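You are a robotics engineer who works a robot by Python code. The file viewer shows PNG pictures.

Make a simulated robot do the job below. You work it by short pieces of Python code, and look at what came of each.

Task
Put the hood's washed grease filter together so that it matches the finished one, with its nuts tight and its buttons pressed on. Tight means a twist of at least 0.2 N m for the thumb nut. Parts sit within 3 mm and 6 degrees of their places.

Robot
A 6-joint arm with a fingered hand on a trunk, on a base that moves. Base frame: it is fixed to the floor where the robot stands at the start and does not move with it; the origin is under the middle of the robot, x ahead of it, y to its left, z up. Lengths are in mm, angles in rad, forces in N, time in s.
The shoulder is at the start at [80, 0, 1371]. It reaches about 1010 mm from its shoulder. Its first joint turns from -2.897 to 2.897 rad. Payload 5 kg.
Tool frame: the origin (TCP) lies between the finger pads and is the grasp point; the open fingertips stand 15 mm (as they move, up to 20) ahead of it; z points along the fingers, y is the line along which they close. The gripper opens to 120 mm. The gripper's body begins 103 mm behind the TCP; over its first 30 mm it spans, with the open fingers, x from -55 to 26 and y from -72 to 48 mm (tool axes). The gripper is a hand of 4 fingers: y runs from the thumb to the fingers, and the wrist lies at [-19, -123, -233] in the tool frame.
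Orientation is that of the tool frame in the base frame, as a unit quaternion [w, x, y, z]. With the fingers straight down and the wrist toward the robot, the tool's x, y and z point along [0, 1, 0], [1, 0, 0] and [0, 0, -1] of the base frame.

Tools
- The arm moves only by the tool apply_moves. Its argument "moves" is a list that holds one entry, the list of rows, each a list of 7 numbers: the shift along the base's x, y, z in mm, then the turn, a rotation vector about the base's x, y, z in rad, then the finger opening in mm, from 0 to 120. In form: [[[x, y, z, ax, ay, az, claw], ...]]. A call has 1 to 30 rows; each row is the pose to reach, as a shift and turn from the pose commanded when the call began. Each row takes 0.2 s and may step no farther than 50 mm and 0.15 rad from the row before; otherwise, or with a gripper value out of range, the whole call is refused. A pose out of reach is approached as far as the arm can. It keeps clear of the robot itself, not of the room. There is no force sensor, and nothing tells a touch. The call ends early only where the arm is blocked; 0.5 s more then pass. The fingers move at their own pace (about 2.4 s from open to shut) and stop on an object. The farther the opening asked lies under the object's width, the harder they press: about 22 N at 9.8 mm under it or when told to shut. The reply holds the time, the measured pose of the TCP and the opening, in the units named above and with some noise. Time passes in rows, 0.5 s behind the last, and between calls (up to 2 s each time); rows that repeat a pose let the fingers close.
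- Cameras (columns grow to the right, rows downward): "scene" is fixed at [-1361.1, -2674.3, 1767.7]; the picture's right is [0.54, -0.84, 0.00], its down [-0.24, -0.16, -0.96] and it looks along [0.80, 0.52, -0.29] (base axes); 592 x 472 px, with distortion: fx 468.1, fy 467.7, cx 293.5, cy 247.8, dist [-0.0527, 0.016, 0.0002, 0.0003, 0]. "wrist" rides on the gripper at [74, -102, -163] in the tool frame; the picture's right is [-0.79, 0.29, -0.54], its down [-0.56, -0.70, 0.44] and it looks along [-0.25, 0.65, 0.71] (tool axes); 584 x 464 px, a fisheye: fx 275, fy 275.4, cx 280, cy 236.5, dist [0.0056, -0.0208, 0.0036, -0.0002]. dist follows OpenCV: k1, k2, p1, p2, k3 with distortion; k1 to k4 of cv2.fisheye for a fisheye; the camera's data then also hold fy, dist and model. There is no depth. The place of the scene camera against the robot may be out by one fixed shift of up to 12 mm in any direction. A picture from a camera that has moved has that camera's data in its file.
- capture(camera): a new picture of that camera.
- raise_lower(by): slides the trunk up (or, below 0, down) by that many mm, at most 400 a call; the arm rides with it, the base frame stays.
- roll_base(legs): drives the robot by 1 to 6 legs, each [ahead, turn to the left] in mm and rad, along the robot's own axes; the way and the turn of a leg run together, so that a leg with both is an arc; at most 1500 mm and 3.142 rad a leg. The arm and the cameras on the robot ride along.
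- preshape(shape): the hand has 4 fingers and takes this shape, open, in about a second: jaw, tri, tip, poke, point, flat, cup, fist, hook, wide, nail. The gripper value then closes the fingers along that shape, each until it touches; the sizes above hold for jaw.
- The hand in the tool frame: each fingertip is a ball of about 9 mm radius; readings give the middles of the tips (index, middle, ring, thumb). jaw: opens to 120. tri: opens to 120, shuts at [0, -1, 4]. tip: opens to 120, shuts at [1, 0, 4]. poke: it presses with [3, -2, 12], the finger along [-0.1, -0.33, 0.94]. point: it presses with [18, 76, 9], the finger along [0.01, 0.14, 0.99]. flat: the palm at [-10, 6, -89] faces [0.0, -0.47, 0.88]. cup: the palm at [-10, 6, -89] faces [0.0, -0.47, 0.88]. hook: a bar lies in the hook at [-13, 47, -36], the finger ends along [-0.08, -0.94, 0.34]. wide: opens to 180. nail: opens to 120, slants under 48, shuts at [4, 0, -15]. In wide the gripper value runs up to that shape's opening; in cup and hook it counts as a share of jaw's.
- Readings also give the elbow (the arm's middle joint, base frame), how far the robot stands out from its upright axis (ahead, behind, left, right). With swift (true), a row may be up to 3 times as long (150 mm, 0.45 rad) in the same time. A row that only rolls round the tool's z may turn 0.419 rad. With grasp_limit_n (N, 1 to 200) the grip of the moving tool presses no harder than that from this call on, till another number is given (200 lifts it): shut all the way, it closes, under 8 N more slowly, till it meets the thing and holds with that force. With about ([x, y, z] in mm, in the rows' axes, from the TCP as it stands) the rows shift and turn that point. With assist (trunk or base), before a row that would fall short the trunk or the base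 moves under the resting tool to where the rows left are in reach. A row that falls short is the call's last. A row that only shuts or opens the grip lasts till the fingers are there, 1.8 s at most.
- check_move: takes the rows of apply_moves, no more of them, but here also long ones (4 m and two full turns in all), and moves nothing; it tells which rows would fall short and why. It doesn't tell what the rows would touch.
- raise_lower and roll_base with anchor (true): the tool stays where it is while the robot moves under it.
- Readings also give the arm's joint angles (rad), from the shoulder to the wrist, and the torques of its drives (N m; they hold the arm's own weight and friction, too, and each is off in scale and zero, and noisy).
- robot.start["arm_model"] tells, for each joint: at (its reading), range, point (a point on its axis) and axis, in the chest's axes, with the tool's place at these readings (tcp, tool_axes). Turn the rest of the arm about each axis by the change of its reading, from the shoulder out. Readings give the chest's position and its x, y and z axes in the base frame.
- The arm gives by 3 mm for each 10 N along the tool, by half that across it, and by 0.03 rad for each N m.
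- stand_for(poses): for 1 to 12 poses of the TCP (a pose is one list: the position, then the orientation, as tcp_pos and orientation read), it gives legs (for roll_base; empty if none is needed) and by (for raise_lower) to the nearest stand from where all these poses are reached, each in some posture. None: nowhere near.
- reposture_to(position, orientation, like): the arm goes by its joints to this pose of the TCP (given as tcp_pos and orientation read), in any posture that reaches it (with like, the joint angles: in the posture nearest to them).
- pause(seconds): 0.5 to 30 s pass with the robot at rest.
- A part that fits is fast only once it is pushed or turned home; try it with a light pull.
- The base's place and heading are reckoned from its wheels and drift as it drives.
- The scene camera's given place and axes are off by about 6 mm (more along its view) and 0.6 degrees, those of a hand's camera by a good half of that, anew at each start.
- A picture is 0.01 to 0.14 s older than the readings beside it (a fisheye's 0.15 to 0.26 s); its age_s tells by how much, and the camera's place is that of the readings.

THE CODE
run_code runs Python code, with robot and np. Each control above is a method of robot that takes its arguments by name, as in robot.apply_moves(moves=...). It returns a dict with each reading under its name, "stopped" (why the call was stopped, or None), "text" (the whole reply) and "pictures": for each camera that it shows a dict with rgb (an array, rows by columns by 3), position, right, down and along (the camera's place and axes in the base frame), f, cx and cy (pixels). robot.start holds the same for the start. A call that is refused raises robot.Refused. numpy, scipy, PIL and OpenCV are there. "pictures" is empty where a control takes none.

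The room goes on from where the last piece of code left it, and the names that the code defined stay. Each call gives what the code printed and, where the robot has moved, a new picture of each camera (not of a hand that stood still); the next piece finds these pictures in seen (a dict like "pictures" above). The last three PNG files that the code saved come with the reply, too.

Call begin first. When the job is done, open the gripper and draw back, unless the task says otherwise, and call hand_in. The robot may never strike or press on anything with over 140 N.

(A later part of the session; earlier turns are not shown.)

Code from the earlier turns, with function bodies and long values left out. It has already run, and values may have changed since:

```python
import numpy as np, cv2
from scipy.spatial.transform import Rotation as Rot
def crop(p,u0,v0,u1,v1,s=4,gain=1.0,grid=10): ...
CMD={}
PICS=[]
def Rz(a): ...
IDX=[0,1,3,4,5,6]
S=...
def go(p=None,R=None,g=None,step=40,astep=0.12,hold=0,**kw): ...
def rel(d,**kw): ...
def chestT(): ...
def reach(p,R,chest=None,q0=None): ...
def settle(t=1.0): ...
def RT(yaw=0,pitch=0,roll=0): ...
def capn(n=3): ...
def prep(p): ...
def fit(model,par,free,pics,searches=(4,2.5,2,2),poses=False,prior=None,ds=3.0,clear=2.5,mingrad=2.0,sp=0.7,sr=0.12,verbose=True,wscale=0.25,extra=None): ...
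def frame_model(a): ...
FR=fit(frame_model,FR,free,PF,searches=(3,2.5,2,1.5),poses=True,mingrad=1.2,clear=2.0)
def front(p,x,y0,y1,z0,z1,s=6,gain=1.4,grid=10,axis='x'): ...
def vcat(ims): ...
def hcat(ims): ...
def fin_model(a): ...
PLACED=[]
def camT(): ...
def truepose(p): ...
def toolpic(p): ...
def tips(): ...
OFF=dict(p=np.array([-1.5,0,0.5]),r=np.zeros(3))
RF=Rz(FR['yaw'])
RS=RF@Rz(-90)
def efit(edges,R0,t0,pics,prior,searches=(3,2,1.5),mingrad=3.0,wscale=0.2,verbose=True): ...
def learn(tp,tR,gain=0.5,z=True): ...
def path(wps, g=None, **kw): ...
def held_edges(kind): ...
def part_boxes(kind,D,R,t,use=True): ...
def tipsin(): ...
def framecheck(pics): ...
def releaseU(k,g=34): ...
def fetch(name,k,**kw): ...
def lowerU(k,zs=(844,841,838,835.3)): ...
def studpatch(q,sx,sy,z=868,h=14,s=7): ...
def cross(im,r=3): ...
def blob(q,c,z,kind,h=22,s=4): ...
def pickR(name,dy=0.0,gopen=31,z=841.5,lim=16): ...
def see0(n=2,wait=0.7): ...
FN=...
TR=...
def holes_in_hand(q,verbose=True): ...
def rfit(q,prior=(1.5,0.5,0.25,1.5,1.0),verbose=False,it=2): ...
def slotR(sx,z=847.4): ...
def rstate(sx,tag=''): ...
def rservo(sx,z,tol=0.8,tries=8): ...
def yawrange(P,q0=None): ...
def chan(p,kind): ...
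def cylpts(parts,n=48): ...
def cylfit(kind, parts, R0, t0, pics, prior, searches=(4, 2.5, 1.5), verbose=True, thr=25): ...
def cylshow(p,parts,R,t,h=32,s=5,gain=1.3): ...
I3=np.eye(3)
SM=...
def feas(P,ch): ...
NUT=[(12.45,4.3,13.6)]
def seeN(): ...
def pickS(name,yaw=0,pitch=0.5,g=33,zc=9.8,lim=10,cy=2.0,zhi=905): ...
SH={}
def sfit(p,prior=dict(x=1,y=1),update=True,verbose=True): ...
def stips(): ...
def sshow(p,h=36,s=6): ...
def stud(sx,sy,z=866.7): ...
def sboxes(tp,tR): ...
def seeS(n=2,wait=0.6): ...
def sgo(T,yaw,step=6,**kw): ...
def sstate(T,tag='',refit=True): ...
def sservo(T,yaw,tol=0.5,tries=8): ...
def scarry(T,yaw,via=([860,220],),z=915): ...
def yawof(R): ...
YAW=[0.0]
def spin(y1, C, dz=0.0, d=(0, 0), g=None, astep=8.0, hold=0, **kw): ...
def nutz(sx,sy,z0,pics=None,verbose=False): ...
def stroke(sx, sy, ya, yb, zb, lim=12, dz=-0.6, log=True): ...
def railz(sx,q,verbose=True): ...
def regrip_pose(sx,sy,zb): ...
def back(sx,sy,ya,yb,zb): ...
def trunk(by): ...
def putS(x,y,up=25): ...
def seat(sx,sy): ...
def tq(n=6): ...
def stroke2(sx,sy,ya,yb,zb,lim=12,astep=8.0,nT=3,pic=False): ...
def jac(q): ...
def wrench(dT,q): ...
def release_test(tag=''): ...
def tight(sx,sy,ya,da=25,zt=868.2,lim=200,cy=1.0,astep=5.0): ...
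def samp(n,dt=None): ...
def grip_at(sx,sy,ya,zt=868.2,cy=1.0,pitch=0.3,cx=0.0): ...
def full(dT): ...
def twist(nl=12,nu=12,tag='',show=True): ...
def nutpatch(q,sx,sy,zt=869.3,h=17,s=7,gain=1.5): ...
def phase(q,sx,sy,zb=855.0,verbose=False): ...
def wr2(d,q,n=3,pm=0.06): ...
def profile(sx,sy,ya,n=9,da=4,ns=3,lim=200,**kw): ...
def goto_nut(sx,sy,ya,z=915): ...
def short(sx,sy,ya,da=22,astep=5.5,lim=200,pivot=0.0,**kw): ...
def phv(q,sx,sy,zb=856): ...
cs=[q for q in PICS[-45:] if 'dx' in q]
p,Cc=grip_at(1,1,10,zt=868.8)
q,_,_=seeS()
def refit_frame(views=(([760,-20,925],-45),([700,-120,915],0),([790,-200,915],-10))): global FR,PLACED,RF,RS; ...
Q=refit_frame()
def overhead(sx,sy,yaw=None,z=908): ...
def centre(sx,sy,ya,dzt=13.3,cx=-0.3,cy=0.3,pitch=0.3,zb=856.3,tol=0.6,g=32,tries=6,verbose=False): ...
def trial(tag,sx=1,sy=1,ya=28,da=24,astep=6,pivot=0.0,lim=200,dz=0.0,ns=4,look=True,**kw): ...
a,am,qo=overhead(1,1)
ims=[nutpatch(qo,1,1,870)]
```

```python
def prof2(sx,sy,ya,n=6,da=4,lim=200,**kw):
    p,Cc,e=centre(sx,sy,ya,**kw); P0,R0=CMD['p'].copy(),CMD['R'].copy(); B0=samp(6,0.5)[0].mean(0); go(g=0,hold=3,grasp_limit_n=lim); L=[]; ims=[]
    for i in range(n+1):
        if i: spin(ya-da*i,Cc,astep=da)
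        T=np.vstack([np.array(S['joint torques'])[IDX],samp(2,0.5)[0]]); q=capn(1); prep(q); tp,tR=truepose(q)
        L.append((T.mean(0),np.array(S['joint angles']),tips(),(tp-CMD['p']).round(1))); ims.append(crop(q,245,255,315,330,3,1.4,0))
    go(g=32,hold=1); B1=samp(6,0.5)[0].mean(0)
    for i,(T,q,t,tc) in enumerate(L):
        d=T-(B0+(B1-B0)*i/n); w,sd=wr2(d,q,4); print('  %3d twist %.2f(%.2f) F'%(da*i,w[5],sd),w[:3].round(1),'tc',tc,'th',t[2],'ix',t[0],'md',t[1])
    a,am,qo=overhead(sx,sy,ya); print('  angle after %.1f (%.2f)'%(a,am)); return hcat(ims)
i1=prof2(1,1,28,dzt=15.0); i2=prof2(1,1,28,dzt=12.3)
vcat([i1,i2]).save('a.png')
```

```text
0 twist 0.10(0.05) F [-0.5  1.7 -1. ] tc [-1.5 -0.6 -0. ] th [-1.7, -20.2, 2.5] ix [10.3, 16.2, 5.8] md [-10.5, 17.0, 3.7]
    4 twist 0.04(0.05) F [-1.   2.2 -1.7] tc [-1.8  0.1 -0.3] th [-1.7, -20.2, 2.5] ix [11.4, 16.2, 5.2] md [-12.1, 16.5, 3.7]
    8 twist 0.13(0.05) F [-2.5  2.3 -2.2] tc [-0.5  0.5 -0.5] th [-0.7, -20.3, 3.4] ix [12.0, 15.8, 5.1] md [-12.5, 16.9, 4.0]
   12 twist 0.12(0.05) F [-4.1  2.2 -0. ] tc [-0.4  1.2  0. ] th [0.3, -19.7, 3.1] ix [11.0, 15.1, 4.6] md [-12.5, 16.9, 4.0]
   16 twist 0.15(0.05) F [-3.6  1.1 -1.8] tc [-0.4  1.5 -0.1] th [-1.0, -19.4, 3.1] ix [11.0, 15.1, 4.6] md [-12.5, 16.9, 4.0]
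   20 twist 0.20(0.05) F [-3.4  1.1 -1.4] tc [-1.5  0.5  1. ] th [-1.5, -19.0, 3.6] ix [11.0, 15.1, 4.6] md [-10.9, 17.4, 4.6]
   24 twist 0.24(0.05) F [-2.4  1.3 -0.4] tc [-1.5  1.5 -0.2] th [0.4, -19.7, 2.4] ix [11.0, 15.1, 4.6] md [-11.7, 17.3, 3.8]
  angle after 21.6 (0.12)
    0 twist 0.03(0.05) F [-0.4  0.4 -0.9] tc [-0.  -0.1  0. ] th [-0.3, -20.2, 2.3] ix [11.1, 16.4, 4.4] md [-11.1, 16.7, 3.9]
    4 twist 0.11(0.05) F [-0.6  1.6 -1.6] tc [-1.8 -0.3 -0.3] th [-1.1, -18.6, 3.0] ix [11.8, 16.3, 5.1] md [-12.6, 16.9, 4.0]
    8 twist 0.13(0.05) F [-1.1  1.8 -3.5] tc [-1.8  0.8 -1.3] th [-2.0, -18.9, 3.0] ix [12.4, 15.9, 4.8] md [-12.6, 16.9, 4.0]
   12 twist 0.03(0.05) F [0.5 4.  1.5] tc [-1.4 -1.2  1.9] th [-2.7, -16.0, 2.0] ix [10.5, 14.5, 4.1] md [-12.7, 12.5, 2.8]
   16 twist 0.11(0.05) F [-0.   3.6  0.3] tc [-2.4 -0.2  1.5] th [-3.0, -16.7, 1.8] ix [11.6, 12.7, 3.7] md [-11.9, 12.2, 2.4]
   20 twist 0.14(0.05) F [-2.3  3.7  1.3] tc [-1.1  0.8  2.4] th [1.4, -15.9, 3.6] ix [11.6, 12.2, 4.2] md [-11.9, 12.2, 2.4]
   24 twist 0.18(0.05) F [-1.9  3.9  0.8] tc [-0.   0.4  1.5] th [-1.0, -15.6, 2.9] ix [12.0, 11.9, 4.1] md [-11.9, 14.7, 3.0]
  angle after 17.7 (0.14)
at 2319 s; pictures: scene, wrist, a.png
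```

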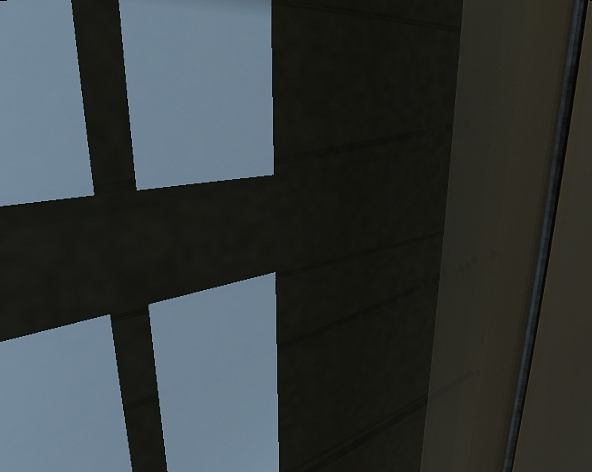

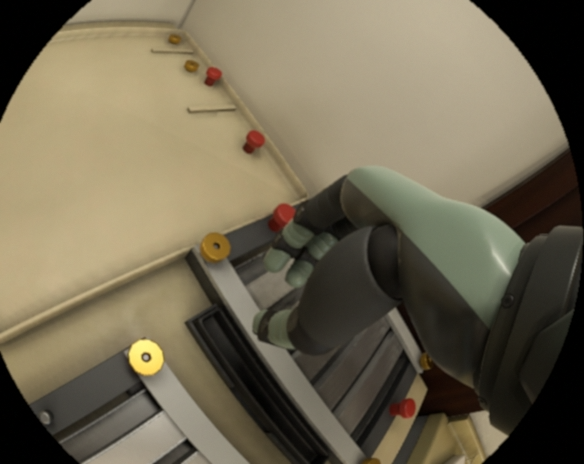

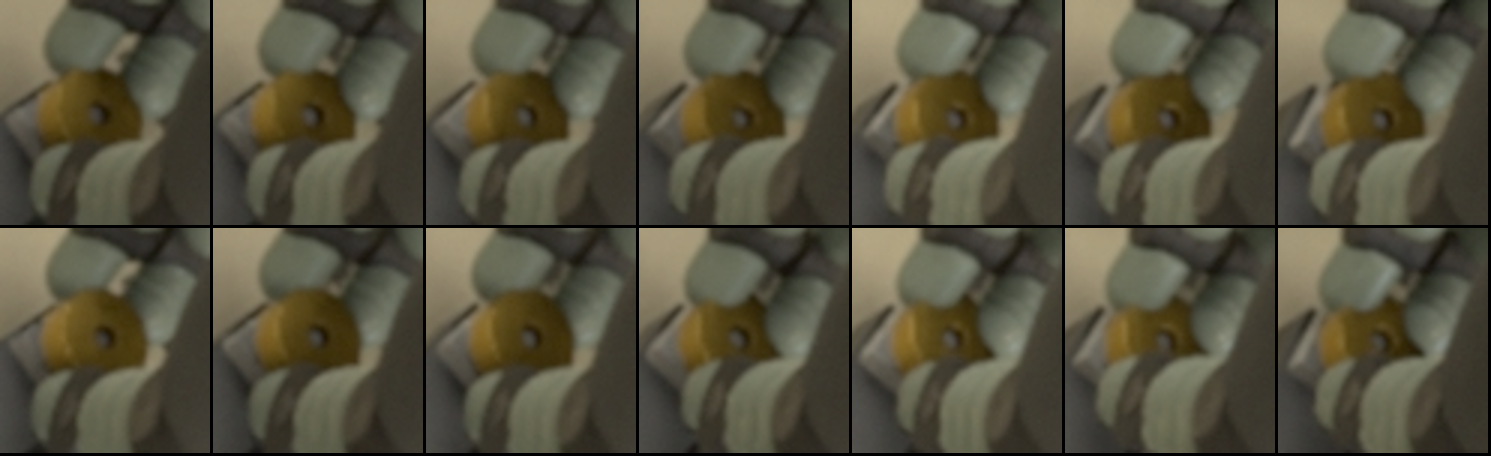

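```python
i1=prof2(1,1,40,n=8,da=6,dzt=15.2); i2=prof2(1,1,40,n=8,da=6,dzt=16.0)
```

```text
0 twist -0.04(0.05) F [-0.9 -0.2  0. ] tc [-2.   1.1 -0.1] th [-0.4, -20.1, 3.0] ix [11.9, 16.1, 5.1] md [-12.6, 16.2, 4.7]
    6 twist -0.11(0.05) F [-1.2  0.3  0.7] tc [-0.3 -0.4 -0.9] th [-0.8, -19.7, 2.5] ix [11.9, 15.2, 3.3] md [-12.5, 16.0, 4.4]
   12 twist 0.08(0.05) F [-1.2  0.   0. ] tc [-2.4 -0.4 -0.1] th [-1.5, -18.9, 3.3] ix [11.9, 15.2, 3.3] md [-12.6, 17.7, 3.2]
   18 twist 0.22(0.05) F [-1.  -0.   0.5] tc [ 0.3  1.  -0.2] th [0.1, -20.1, 2.4] ix [10.5, 14.5, 3.6] md [-12.6, 17.7, 3.2]
   24 twist 0.24(0.05) F [-1.9 -1.3 -0.7] tc [-1.   0.5 -0.7] th [1.0, -20.3, 3.3] ix [10.5, 14.5, 3.6] md [-12.6, 17.7, 3.2]
   30 twist 0.21(0.05) F [-2.8 -1.  -0.6] tc [-1.1  2.3  1. ] th [0.0, -19.9, 2.8] ix [10.5, 14.5, 3.6] md [-12.6, 17.7, 3.2]
   36 twist 0.23(0.06) F [-3.4  0.3 -0. ] tc [-0.7  2.9 -1.5] th [-0.8, -19.7, 2.3] ix [10.5, 14.5, 3.6] md [-12.6, 17.7, 3.2]
   42 twist 0.20(0.06) F [-3.6  1.2 -0.1] tc [-0.3  0.4  0.7] th [-0.8, -19.7, 2.3] ix [10.5, 14.5, 3.6] md [-12.6, 17.7, 3.2]
   48 twist 0.31(0.06) F [-3.7  0.3 -1.7] tc [-1.4  2.  -0.5] th [-0.8, -19.7, 2.3] ix [10.5, 14.5, 3.6] md [-12.6, 17.7, 3.2]
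  angle after 16.0 (0.15)
    0 twist -0.00(0.05) F [-0.7  1.8 -0.8] tc [-2.4 -0.7 -0.1] th [-0.5, -18.5, 4.6] ix [11.4, 15.7, 5.1] md [-10.7, 15.8, 3.5]
    6 twist -0.05(0.05) F [-2.5  1.2 -1.6] tc [-1.3 -0.7 -0.6] th [-0.4, -18.6, 3.3] ix [11.4, 15.7, 5.1] md [-11.0, 17.3, 4.1]
   12 twist 0.07(0.05) F [ 0.   2.6 -0.1] tc [-2.   1.8 -0.3] th [-2.2, -18.5, 3.1] ix [11.5, 15.2, 4.7] md [-11.0, 17.3, 4.1]
   18 twist 0.17(0.06) F [-0.6  3.3  0.1] tc [-2.6 -0.5 -0.9] th [-1.9, -19.1, 2.7] ix [11.5, 15.1, 4.1] md [-10.1, 16.8, 3.8]
   24 twist 0.10(0.05) F [0.3 1.7 0.1] tc [-2.   0.1 -0.7] th [1.5, -18.9, 2.6] ix [11.5, 15.1, 4.1] md [-10.1, 16.8, 3.8]
   30 twist 0.29(0.06) F [-1.8  2.3  0. ] tc [-2.   0.7  0.1] th [1.5, -18.9, 2.6] ix [11.5, 15.1, 4.1] md [-10.1, 16.8, 3.8]
   36 twist 0.23(0.06) F [-0.4  0.9  0.3] tc [-1.4 -1.3 -1.3] th [1.0, -19.0, 2.9] ix [11.5, 15.1, 4.1] md [-10.1, 16.8, 3.8]
   42 twist 0.31(0.06) F [-0.7  0.8 -0.4] tc [-1.6  1.9  0. ] th [0.0, -18.7, 3.1] ix [11.5, 15.1, 4.1] md [-10.6, 17.7, 3.9]
   48 twist 0.27(0.06) F [-5.2  0.2 -0.8] tc [-1.6  2.4 -0.3] th [5.3, -16.8, 2.5] ix [10.9, 13.1, 4.6] md [-13.2, 18.3, 5.8]
  angle after 20.5 (0.14)
at 2387 s; pictures: scene, wrist
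```

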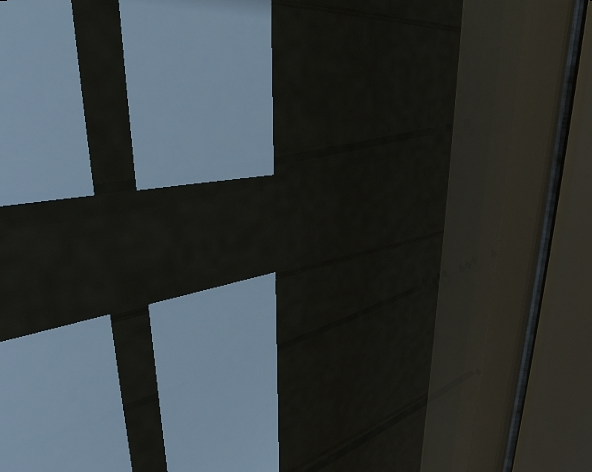

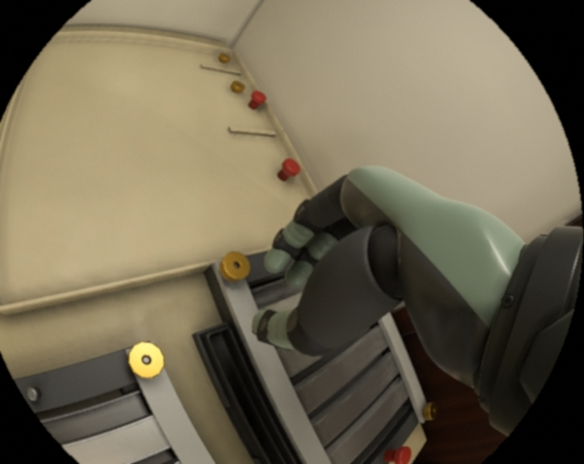

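```python
def prof2(sx,sy,ya,n=6,da=4,lim=200,i0=0,**kw):
    p,Cc,e=centre(sx,sy,ya,**kw); B0=samp(6,0.5)[0].mean(0); go(g=0,hold=3,grasp_limit_n=lim); L=[]; t0=np.array(tips()); slip=False
    for i in range(1,n+1):
        spin(ya-da*i,Cc,astep=da); T=np.vstack([np.array(S['joint torques'])[IDX],samp(2,0.5)[0]]); t=np.array(tips())
        L.append((i,T.mean(0),np.array(S['joint angles']),t))
        if abs(t[2,0])>3.6 or t[0,1]<12.8 or t[2,1]>-17: slip=True; break
    go(g=32,hold=1); B1=samp(6,0.5)[0].mean(0); m=L[-1][0]; W=[wr2(T-(B0+(B1-B0)*i/m),q,4)[0] for i,T,q,t in L]
    a,am,qo=overhead(sx,sy,ya)
    print('  twist',[round(float(w[5]),2) for w in W],'|F|',[round(float(np.hypot(w[0],w[1])),0) for w in W],'slip' if slip else '','tips',L[-1][3][:,:2].tolist(),'angle after %.1f (%.2f)'%(a,am)); return a,W,slip
prof2(1,1,40,n=8,da=6,dzt=15.2)
go(stud(1,-1,915),RT(10,0),step=35); YAW[0]=10; print(reach(stud(1,-1,908)-(RT(10,0)@camT()[1])*[1,1,0]*0.8,RT(10,0)))
```

```text
twist [-0.06, 0.16, 0.18, 0.22, 0.21] |F| [1.0, 2.0, 1.0, 3.0, 1.0] slip tips [[11.1, 16.3], [-12.0, 16.3], [5.9, -18.8]] angle after 12.0 (0.14)
{'q': array([ 0.86,  1.22,  0.  ,  0.21,  0.6 , -1.08, -1.2 ]), 'err': 24.8, 'margin': 0.17, 'elbow': array([ 551.,  -27., 1231.]), 'wrist': array([ 772., -274., 1144.])}
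at 2415 s; pictures: scene, wrist
```

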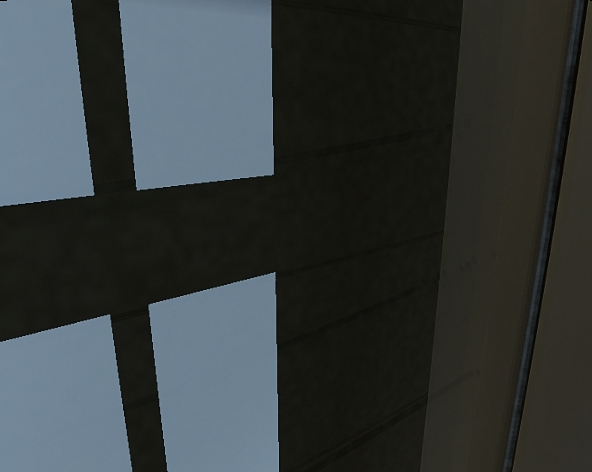

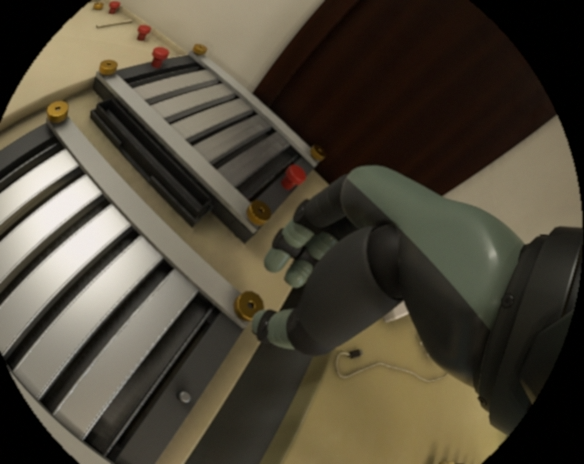

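```python
OVY={(1,-1):-60}
_ov=overhead
def overhead(sx,sy,yaw=None,z=908): return _ov(sx,sy,OVY.get((sx,sy),yaw),z)
print(reach(stud(1,-1,908)-(RT(-60,0)@camT()[1])*[1,1,0]*0.8,RT(-60,0)))
a,am,qo=overhead(1,-1); print(a,am)
for i in range(3): a,W,slip=prof2(1,-1,10,n=8,da=6,dzt=15.3)
```

```text
{'q': array([ 0.86,  0.81,  0.  ,  1.05, -0.13, -1.23,  0.21]), 'err': 0.0, 'margin': 0.78, 'elbow': array([ 503.,   29., 1081.]), 'wrist': array([ 727., -222., 1141.])}
28.020682919645974 0.13164366360889207
  twist [-0.06, 0.09, 0.17] |F| [1.0, 3.0, 3.0] slip tips [[11.8, 14.5], [-12.1, 15.5], [4.8, -18.8]] angle after 28.9 (0.10)
  twist [0.05, 0.15, 0.08] |F| [2.0, 2.0, 2.0] slip tips [[11.9, 14.0], [-12.4, 15.9], [4.1, -19.1]] angle after 29.6 (0.14)
  twist [0.0, 0.15, 0.23, 0.13, 0.19] |F| [2.0, 3.0, 4.0, 5.0, 6.0] slip tips [[12.3, 12.4], [-13.3, 18.9], [-1.3, -18.7]] angle after 27.7 (0.13)
at 2492 s; pictures: scene, wrist
```

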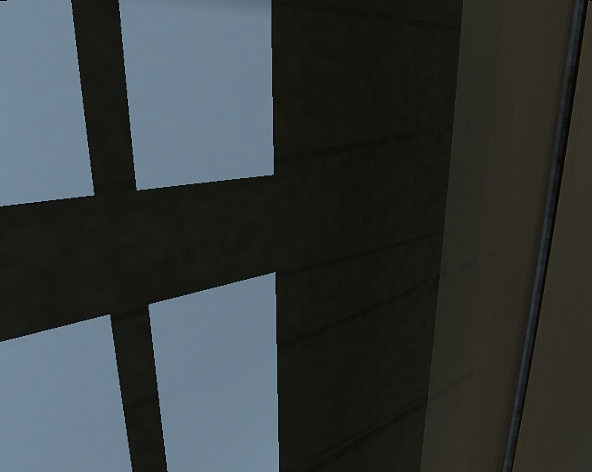

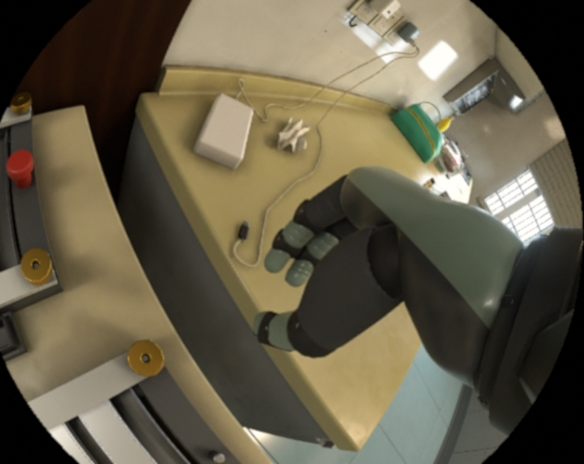

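```python
go(CMD['p']*[1,1,0]+[0,0,930],step=20); go([800,60,930],RT(0,0)); go([950,400,920]); go(g=110,hold=2); print(tips())
def rake(name,dist,z=845.0):
    t=np.array(tips()); fy=(t[0,1]+t[1,1])/2; fx=(t[0,0]+t[1,0])/2; R=RT(0,0); o=np.array([-0.5,0.5,0.3])
    def tgt(): return np.array([SM[name][0]+20.5-fy,SM[name][1]-fx,z])
    print(reach(tgt(),R)); go(tgt()*[1,1,0]+[0,0,895]-o,R)
    for dz in (22,12):
        for k in range(3):
            go(tgt()+[0,0,dz]-o,R,step=12); p,tp,tR=seeN(); SM[name]=cylfit('N',NUT,I3,SM[name],[p],dict(x=2.5,y=2.5),verbose=False)[1]
            o=o+0.7*(tp-CMD['p']-o); e=tp-tgt()-[0,0,dz]; print('  approach',e.round(1),'n',cylfit.n,SM[name].round(1))
            if np.abs(e[:2]).max()<1.5: break
    go(CMD['p']+[0,0,z-tp[2]],step=3); p,tp,tR=seeN(); print('  down',(tp-tgt()).round(1),(tp-CMD['p']).round(1))
    rel([-dist,0,0],step=9); rel([4,0,3],step=3); rel([0,0,35],step=15); SM[name]=SM[name]-[dist-3,0,0]
    p,tp,tR=seeN(); SM[name]=cylfit('N',NUT,I3,SM[name],[p],dict(x=4,y=4),searches=(7,4,2.5,1.5))[1]; print(SM[name]); return p
p=rake('n2',95)
cylshow(p,NUT,I3,SM['n2'],60,4).save('a.png'); print(reach(np.array([1042,558,845.]),RT(0,0)))
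```

```text
[[11.7, 64.5, 4.5], [-11.1, 64.1, 4.5], [-0.4, -65.5, 3.6]]
{'q': array([-0.24,  0.73,  0.  ,  1.02, -0.17, -1.13,  0.28]), 'err': 0.0, 'margin': 0.88, 'elbow': array([ 578.,  343., 1056.]), 'wrist': array([ 909.,  430., 1078.])}
  approach [ 1.4 -2.1 -2. ] n 56 [1072.5  451.2  827.4]
  approach [-1.7  0.1  1.1] n 56 [1074.3  450.7  827.4]
  approach [-0.5  0.6  1.3] n 56 [1074.5  450.   827.4]
  approach [ 1.1 -0.1 -1.6] n 56 [1073.7  452.2  827.4]
  down [ 1.5 -2.6  1.1] [-0.9 -0.4  0. ]
  cylfit n 54 mad 0.26 x=-0.2(0.3) y=-2.2(0.2)
[981.511 450.021 827.4  ]
{'q': array([-0.39,  0.91,  0.  ,  0.66, -0.29, -0.99,  0.49]), 'err': 0.0, 'margin': 0.63, 'elbow': array([ 607.,  404., 1115.]), 'wrist': array([ 919.,  539., 1078.])}
at 2513 s; pictures: scene, wrist, a.png
```

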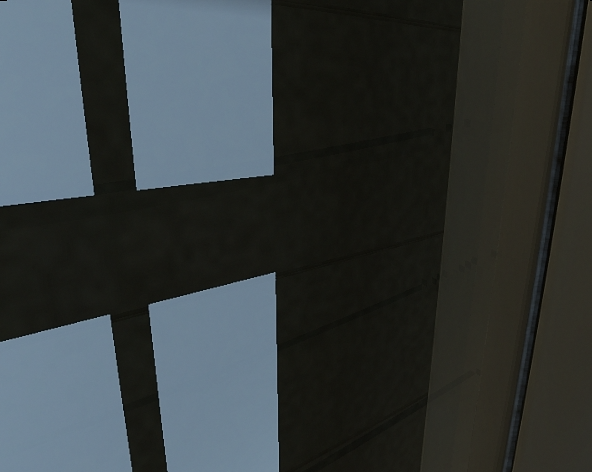

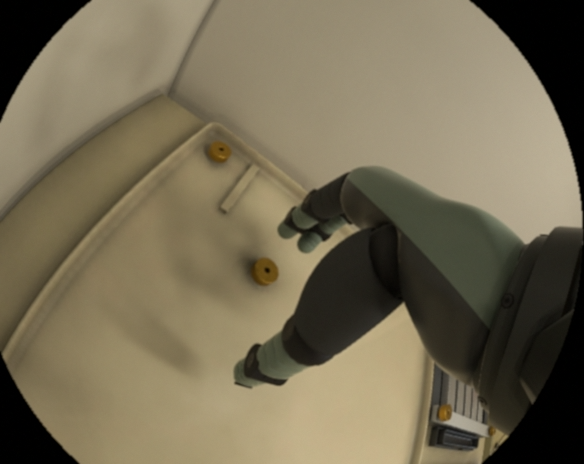

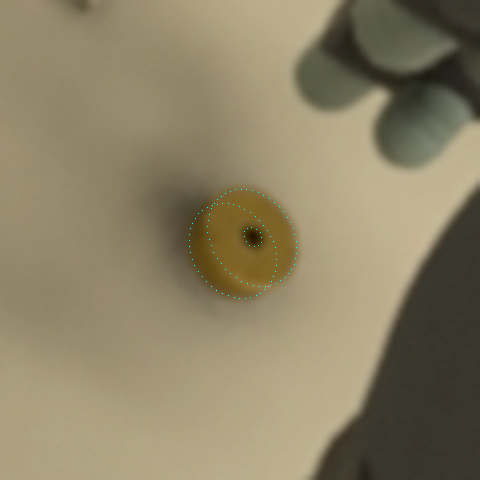

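```python
import inspect
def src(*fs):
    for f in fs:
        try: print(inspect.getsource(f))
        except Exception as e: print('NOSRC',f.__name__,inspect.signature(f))
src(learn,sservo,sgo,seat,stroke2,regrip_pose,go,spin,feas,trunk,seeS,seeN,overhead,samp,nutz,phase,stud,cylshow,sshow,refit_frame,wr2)
```

```text
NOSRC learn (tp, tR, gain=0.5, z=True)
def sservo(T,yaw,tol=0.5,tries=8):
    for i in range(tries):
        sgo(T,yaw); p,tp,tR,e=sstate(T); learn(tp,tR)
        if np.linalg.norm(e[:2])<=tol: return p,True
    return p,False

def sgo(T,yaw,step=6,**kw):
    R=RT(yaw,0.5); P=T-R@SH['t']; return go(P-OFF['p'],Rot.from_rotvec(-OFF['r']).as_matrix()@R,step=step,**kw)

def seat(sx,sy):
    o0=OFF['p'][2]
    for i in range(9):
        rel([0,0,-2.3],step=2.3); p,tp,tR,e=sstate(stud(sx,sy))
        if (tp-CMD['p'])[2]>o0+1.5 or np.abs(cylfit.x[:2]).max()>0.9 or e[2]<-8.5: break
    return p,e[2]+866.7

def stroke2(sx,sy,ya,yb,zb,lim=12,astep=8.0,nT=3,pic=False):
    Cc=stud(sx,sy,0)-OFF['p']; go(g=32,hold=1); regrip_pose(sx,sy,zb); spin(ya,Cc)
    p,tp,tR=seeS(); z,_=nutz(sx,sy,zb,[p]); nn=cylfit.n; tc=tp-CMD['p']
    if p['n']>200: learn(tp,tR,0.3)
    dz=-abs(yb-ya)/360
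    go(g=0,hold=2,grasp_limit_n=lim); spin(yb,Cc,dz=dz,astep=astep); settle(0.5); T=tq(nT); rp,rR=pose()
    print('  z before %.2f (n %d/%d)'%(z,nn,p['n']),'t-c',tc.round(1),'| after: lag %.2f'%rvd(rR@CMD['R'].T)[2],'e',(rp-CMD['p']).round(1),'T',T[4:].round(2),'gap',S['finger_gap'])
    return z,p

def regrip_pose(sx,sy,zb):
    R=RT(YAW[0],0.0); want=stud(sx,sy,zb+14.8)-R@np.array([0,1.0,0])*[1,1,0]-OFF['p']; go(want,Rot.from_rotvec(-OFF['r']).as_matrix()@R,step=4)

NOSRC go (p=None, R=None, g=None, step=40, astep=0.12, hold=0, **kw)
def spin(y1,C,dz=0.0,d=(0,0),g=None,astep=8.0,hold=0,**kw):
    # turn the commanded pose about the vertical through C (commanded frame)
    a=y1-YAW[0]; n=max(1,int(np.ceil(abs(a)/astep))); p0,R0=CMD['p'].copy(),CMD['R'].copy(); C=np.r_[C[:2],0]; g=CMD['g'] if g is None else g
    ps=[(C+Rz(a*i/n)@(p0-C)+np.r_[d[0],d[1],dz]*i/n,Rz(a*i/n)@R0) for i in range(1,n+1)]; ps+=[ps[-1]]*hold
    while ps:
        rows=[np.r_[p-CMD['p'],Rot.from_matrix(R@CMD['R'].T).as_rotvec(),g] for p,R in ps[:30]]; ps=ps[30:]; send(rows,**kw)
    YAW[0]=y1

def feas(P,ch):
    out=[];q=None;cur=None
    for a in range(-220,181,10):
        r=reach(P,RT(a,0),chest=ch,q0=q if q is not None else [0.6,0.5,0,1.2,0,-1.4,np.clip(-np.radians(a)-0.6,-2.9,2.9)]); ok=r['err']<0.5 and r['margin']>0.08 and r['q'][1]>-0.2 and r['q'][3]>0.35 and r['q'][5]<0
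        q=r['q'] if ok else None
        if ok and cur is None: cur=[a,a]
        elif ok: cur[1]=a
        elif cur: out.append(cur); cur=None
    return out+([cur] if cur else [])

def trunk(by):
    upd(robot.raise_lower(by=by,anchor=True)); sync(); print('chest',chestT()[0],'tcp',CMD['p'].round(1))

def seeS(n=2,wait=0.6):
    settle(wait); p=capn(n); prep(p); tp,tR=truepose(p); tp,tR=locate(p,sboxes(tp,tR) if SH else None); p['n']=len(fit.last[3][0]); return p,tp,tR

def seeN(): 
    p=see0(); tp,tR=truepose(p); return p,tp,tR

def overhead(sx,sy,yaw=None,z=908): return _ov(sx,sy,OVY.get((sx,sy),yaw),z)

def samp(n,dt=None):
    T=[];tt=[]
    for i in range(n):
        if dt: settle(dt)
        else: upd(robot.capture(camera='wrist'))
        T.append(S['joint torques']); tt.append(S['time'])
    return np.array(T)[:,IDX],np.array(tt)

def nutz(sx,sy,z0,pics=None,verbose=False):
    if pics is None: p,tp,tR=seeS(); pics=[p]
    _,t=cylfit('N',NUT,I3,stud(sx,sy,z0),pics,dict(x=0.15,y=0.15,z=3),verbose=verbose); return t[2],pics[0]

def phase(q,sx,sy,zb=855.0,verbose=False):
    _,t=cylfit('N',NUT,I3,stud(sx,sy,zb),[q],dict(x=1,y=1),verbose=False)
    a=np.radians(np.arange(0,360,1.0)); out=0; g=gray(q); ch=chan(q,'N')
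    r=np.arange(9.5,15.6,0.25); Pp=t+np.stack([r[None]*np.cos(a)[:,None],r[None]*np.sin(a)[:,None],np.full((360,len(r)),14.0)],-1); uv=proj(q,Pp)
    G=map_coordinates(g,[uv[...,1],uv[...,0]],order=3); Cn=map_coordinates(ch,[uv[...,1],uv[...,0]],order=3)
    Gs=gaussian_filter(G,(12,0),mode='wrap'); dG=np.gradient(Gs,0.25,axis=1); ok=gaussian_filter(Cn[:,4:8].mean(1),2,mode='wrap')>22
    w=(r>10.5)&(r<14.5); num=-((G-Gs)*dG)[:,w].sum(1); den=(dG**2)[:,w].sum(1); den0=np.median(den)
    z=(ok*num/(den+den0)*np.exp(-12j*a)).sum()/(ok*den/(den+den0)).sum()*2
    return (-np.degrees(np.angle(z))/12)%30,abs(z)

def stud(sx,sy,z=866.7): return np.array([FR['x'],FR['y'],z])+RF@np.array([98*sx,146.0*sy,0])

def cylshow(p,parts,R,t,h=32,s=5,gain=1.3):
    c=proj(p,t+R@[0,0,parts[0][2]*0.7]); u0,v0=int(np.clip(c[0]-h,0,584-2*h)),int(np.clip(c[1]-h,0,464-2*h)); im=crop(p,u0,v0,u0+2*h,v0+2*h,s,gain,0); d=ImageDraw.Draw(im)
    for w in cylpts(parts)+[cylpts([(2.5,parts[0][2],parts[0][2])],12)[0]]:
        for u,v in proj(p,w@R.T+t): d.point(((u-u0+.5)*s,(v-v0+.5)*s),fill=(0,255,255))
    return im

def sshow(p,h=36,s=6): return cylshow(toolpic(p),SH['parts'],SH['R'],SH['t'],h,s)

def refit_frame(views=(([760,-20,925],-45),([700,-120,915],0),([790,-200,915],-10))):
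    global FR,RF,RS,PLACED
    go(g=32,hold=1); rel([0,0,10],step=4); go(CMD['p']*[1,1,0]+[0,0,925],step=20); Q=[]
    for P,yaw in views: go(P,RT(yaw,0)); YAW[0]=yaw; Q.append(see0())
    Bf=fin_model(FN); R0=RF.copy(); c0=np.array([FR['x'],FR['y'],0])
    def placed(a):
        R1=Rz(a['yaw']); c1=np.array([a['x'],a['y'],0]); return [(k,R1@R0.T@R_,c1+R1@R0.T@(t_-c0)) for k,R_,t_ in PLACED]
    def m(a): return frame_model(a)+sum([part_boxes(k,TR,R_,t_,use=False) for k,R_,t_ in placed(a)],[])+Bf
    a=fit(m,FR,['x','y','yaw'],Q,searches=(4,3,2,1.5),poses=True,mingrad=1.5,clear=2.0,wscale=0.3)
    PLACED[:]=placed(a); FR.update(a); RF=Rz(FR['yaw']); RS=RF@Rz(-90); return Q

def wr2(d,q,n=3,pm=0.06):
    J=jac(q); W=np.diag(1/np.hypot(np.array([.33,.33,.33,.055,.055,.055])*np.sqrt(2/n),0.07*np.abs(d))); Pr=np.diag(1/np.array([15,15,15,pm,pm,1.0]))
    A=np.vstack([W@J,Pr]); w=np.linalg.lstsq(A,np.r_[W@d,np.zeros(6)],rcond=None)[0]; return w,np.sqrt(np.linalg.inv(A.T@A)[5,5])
at 2513 s; pictures: none, as the robot has not moved
```

```python
print(tips()); p=rake('n1',100); hcat([crop(p,0,0,584,464,1,1.2,0),cylshow(p,NUT,I3,SM['n1'])]).save('a.png')
```

```text
[[11.7, 64.5, 4.5], [-12.0, 64.0, 5.0], [-0.4, -65.5, 3.6]]
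{'q': array([-0.39,  0.92,  0.  ,  0.66, -0.29, -0.99,  0.49]), 'err': 0.0, 'margin': 0.62, 'elbow': array([ 607.,  405., 1116.]), 'wrist': array([ 919.,  539., 1078.])}
  approach [ 1.2 -2.  -1.8] n 56 [1084.2  560.1  827.4]
  approach [-0.1  0.4 -0.5] n 56 [1083.2  560.8  827.4]
  approach [-0.5 -0.3  0.5] n 56 [1082.7  560.4  827.4]
  down [ 0.5 -1.5 -0.7] [-1.7 -0.7 -1.5]
  cylfit n 54 mad 0.18 x=-0.8(0.2) y=-0.3(0.2)
[984.814 560.105 827.4  ]
at 2526 s; pictures: scene, wrist, a.png
```

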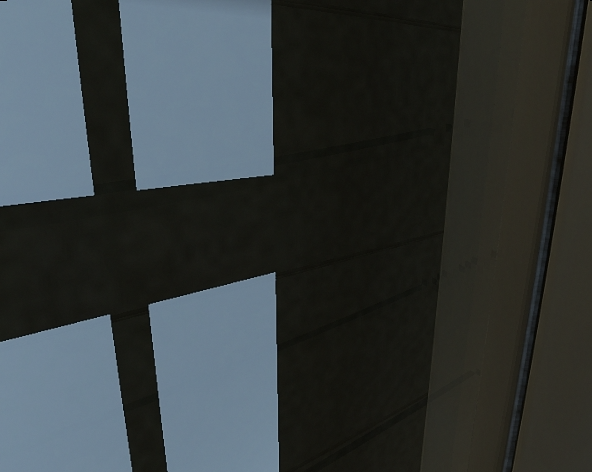

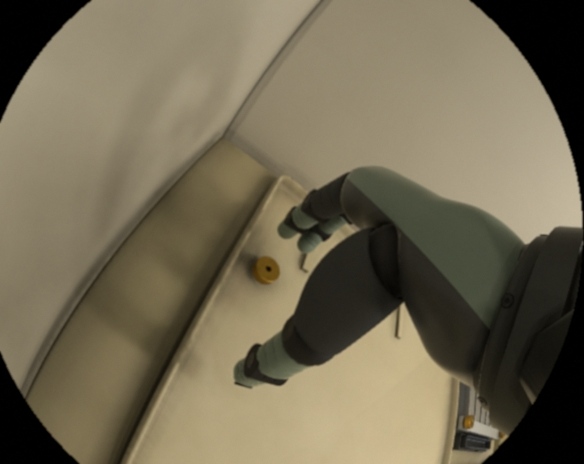

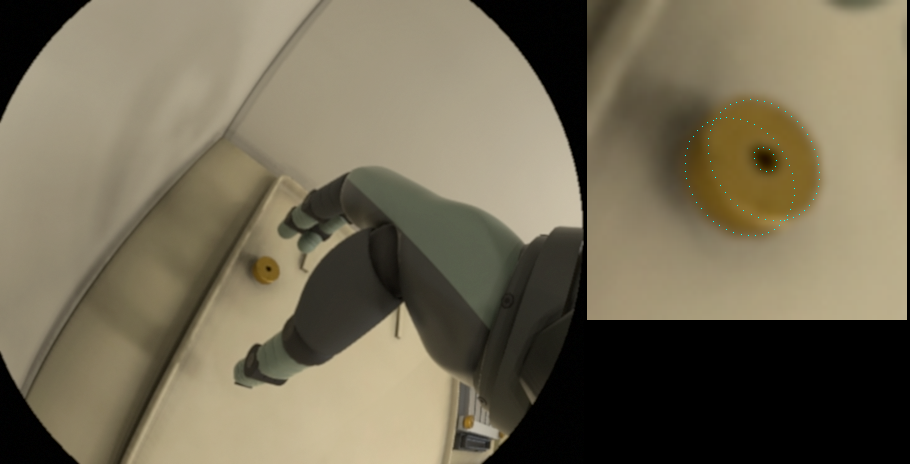

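```python
ch=chestT(); print(ch[0])
for s in [(-1,-1),(-1,1)]: print(s,stud(*s).round(1),feas(stud(*s,872),ch))
p=pickS('n1',0,0.5,g=33,zc=9.0,lim=10,zhi=885)
rel([0,0,20],step=6); p2,tp,tR=seeN(); sfit(p2); stips(); hcat([sshow(p),sshow(p2)]).save('a.png')
```

```text
[ 209.035  266.472 1333.5  ]
(-1, -1) [ 618.7 -216.8  866.7] [[-130, 30]]
(-1, 1) [617.2  75.2 866.7] [[-80, 20]]
  approach [ 0.6 -1.2 -2.3] n 46 [987.2 562.1 827.4]
  approach [-0.7  0.   0.2] n 56 [986.8 561.2 827.4]
  closed [-0.6 -1.   0.5] [-0.7 -0.6 -0.2] 19.2 [[12.2, 15.5, 5.8], [-10.7, 17.9, 3.5], [-0.5, -20.1, 2.3]] [-0.3 -0.6  0.1  0.3  0.1 -0.2  0.1]
  cylfit n 38 mad 0.52 x=-1.8(0.3) y=-1.7(0.3)
  tips r [19.6 19.8 20.8] z [ 7.7 10.1 11.7] nut in tool [-0.7  0.9 13.7]
  cylfit n 38 mad 0.42 x=-0.2(0.3) y=0.1(0.2)
  tips r [19.7 20.1 21.2] z [ 7.7 10.1 11.3] nut in tool [-0.6  0.6 13.7]
at 2539 s; pictures: scene, wrist, a.png
```

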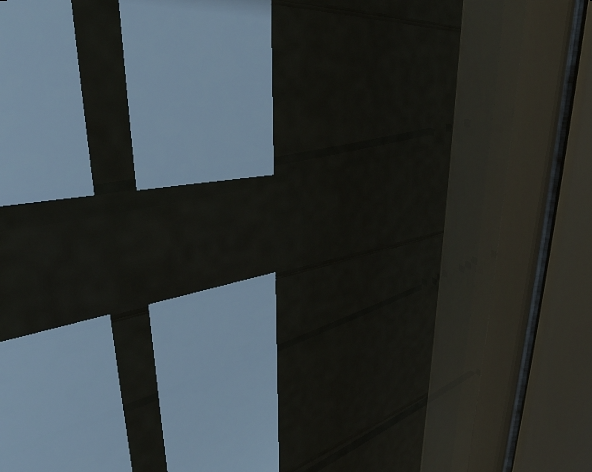

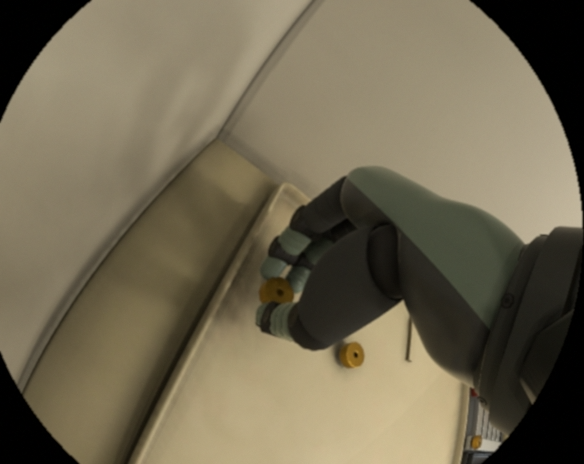

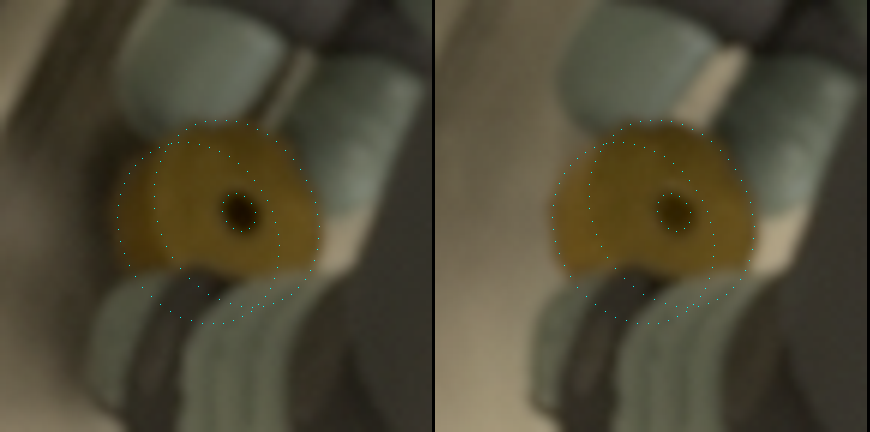

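```python
T=stud(-1,-1,885); scarry(T,10,via=([860,400],[800,150])); p,tp,tR,e=sstate(T); learn(tp,tR); stips()
p,ok=sservo(stud(-1,-1,871),10); print(ok); hcat([crop(p,0,0,584,464,1,1.2,0),sshow(p)]).save('a.png'); print(S['joint angles'])
```

```text
pic 769 n 862 base z 885.4 err [-0.4 -1.3] t-c [-0.3 -1.4  0.1] inhand [-1.1  0.5] T [21.56, 7.0, 0.18, 0.44] gap 19.1
  tips r [20.2 21.3 17.9] z [ 7.7 10.1 11. ] nut in tool [-0.1 -0.5 13.8]
   pic 770 n 914 base z 870.6 err [1.5 0.3] t-c [ 1.6 -0.2 -0.5] inhand [-0.6  0. ] T [22.58, 7.52, 0.24, 0.4] gap 19.1
   pic 771 n 911 base z 870.6 err [1.4 0.3] t-c [ 2.1 -0.1 -0.7] inhand [-0.1  0. ] T [21.84, 6.88, 0.11, 0.39] gap 19.1
   pic 772 n 908 base z 870.6 err [0.9 0.5] t-c [ 2.2  0.4 -0.9] inhand [-0.1 -0.1] T [21.76, 7.25, 0.22, 0.42] gap 19.1
   pic 773 n 898 base z 871.0 err [0.4 0.9] t-c [ 1.6  0.8 -0.7] inhand [0.3 0.1] T [21.71, 7.63, 0.15, 0.42] gap 19.1
   pic 774 n 906 base z 871.1 err [-0.6  0.5] t-c [ 1.1  1.  -0.6] inhand [-0.1 -0. ] T [22.52, 6.52, 0.16, 0.43] gap 19.1
   pic 775 n 908 base z 870.4 err [-0.1 -0.3] t-c [ 1.6  0.5 -1.3] inhand [-0.3 -0.1] T [21.54, 7.03, 0.14, 0.39] gap 19.1
True
[1.199, 0.546, 0.0, 1.477, 0.641, -1.81, -1.134]
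at 2554 s; pictures: scene, wrist, a.png
```

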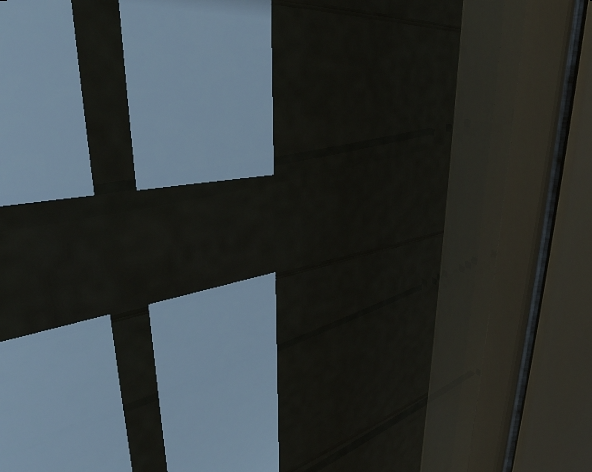

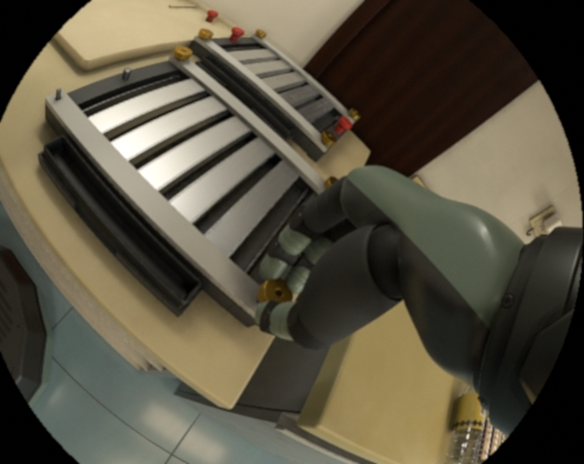

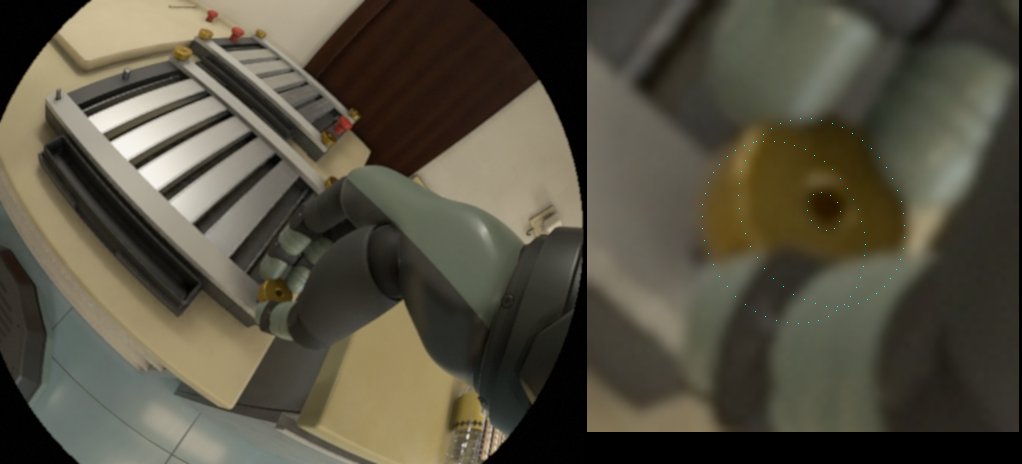

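```python
print(tips()); stips(); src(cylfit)
q=seeS(n=4)[0]
R,t=cylfit('N',NUT,SH['R'],SH['t'],[toolpic(q)],dict(x=1,y=1,z=1,rx=5,ry=5)); 
hcat([sshow(p2,28,8),sshow(q,28,8)]).save('a.png')
```

```text
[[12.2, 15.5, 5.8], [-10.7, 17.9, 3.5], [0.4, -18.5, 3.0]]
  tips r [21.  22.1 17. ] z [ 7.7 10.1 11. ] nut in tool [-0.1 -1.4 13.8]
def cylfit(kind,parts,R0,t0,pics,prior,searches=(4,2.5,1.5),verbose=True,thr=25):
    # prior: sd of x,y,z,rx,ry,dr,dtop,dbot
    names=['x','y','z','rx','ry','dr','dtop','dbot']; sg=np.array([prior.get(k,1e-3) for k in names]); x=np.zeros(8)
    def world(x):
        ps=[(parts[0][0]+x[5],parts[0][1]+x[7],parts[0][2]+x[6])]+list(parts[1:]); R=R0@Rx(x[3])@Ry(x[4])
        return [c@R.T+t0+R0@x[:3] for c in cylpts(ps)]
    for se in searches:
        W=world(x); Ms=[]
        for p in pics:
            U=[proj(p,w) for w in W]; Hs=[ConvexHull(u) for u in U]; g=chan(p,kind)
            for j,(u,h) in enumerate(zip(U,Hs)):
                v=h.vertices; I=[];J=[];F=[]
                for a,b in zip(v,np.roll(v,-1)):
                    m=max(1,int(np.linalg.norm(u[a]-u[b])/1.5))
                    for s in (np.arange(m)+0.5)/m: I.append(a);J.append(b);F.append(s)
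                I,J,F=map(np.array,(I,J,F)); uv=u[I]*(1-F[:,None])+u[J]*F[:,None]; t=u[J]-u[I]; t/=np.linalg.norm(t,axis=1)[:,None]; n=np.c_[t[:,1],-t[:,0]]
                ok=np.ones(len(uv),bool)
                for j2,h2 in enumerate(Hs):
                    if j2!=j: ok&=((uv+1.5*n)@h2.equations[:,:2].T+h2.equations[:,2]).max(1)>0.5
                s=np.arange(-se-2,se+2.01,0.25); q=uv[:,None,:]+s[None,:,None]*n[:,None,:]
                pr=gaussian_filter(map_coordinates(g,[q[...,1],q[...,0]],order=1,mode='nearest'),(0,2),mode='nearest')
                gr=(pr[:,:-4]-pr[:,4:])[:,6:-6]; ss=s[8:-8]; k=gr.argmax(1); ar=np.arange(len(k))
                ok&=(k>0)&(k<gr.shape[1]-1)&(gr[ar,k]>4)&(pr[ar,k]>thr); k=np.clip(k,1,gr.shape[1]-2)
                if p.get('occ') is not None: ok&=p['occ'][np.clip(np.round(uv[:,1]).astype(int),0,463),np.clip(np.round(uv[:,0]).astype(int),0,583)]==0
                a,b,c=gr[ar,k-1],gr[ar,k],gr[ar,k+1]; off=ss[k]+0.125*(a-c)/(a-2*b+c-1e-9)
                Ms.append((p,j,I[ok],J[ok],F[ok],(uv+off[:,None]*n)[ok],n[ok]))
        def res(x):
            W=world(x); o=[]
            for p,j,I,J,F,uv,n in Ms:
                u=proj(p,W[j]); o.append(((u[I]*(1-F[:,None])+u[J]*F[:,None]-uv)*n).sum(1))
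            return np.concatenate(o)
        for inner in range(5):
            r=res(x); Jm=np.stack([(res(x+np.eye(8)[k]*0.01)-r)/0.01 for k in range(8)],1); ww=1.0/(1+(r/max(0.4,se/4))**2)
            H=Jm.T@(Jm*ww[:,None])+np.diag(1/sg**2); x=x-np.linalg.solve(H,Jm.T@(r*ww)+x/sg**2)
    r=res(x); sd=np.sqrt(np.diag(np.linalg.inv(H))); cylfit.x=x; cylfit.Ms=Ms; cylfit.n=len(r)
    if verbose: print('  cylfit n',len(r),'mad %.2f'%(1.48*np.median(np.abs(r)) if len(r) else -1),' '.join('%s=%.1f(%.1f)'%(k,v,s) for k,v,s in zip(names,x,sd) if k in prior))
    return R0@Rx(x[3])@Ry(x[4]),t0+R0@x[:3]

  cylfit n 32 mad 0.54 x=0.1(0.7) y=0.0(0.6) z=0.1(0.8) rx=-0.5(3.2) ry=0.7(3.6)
at 2555 s; pictures: scene, wrist, a.png
```

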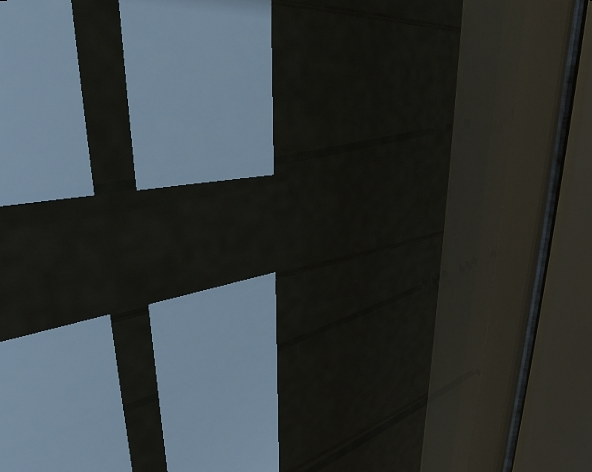

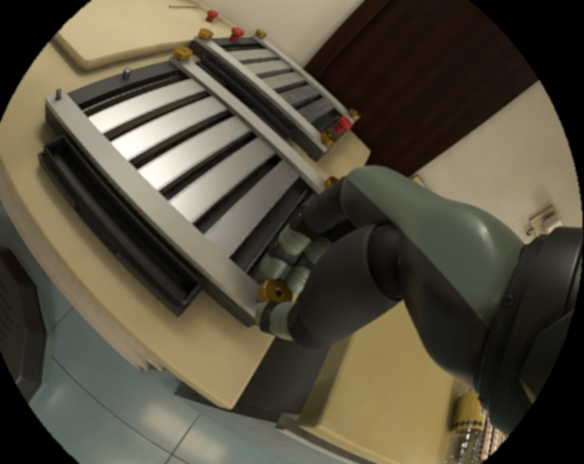

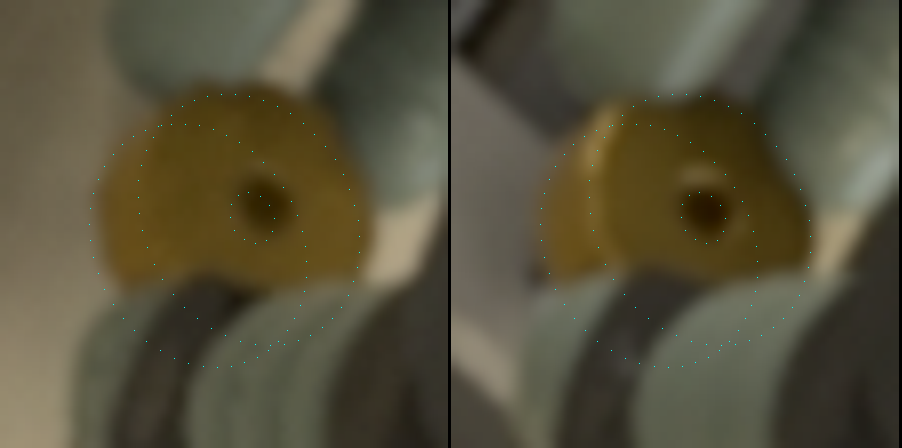

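```python
def tipc():
    t=np.array(tips()); A=np.c_[2*t[:,:2],np.ones(3)]; s=np.linalg.solve(A,(t[:,:2]**2).sum(1)); return s[:2],np.sqrt(s[2]+s[0]**2+s[1]**2)
c,r=tipc(); print(c,r,tips())
t0=np.r_[c,15.5]
for pr in (dict(x=0.4,y=0.4,z=3),dict(x=0.4,y=0.4,z=3,rx=5,ry=5)):
    R,t=cylfit('N',NUT,SH['R'],t0,[toolpic(q)],pr); print(t.round(2))
R,t=cylfit('N',NUT,SH['R'],t0,[toolpic(q)],dict(x=0.4,y=0.4,z=3))
R2,t2=cylfit('N',NUT,SH['R'],np.array([-0.6,0.3,13.7]),[toolpic(p2)],dict(x=0.4,y=0.4,z=3)); print(t2)
hcat([cylshow(toolpic(p2),NUT,R2,t2,28,8),cylshow(toolpic(q),NUT,R,t,28,8)]).save('a.png')
```

```text
[-0.896  0.997] 19.540334610397878 [[12.2, 15.5, 5.8], [-10.7, 17.9, 3.5], [0.4, -18.5, 3.0]]
  cylfit n 31 mad 0.96 x=-0.1(0.4) y=-0.0(0.3) z=-1.2(0.7)
[-0.93  0.94 16.67]
  cylfit n 33 mad 0.66 x=-0.1(0.4) y=-0.0(0.4) z=-0.6(0.9) rx=-0.8(2.7) ry=-1.7(3.4)
[-0.92  0.95 16.12]
  cylfit n 31 mad 0.96 x=-0.1(0.4) y=-0.0(0.3) z=-1.2(0.7)
  cylfit n 38 mad 0.37 x=0.0(0.3) y=0.1(0.3) z=0.4(0.6)
[-0.487  0.308 13.285]
at 2555 s; pictures: a.png
```

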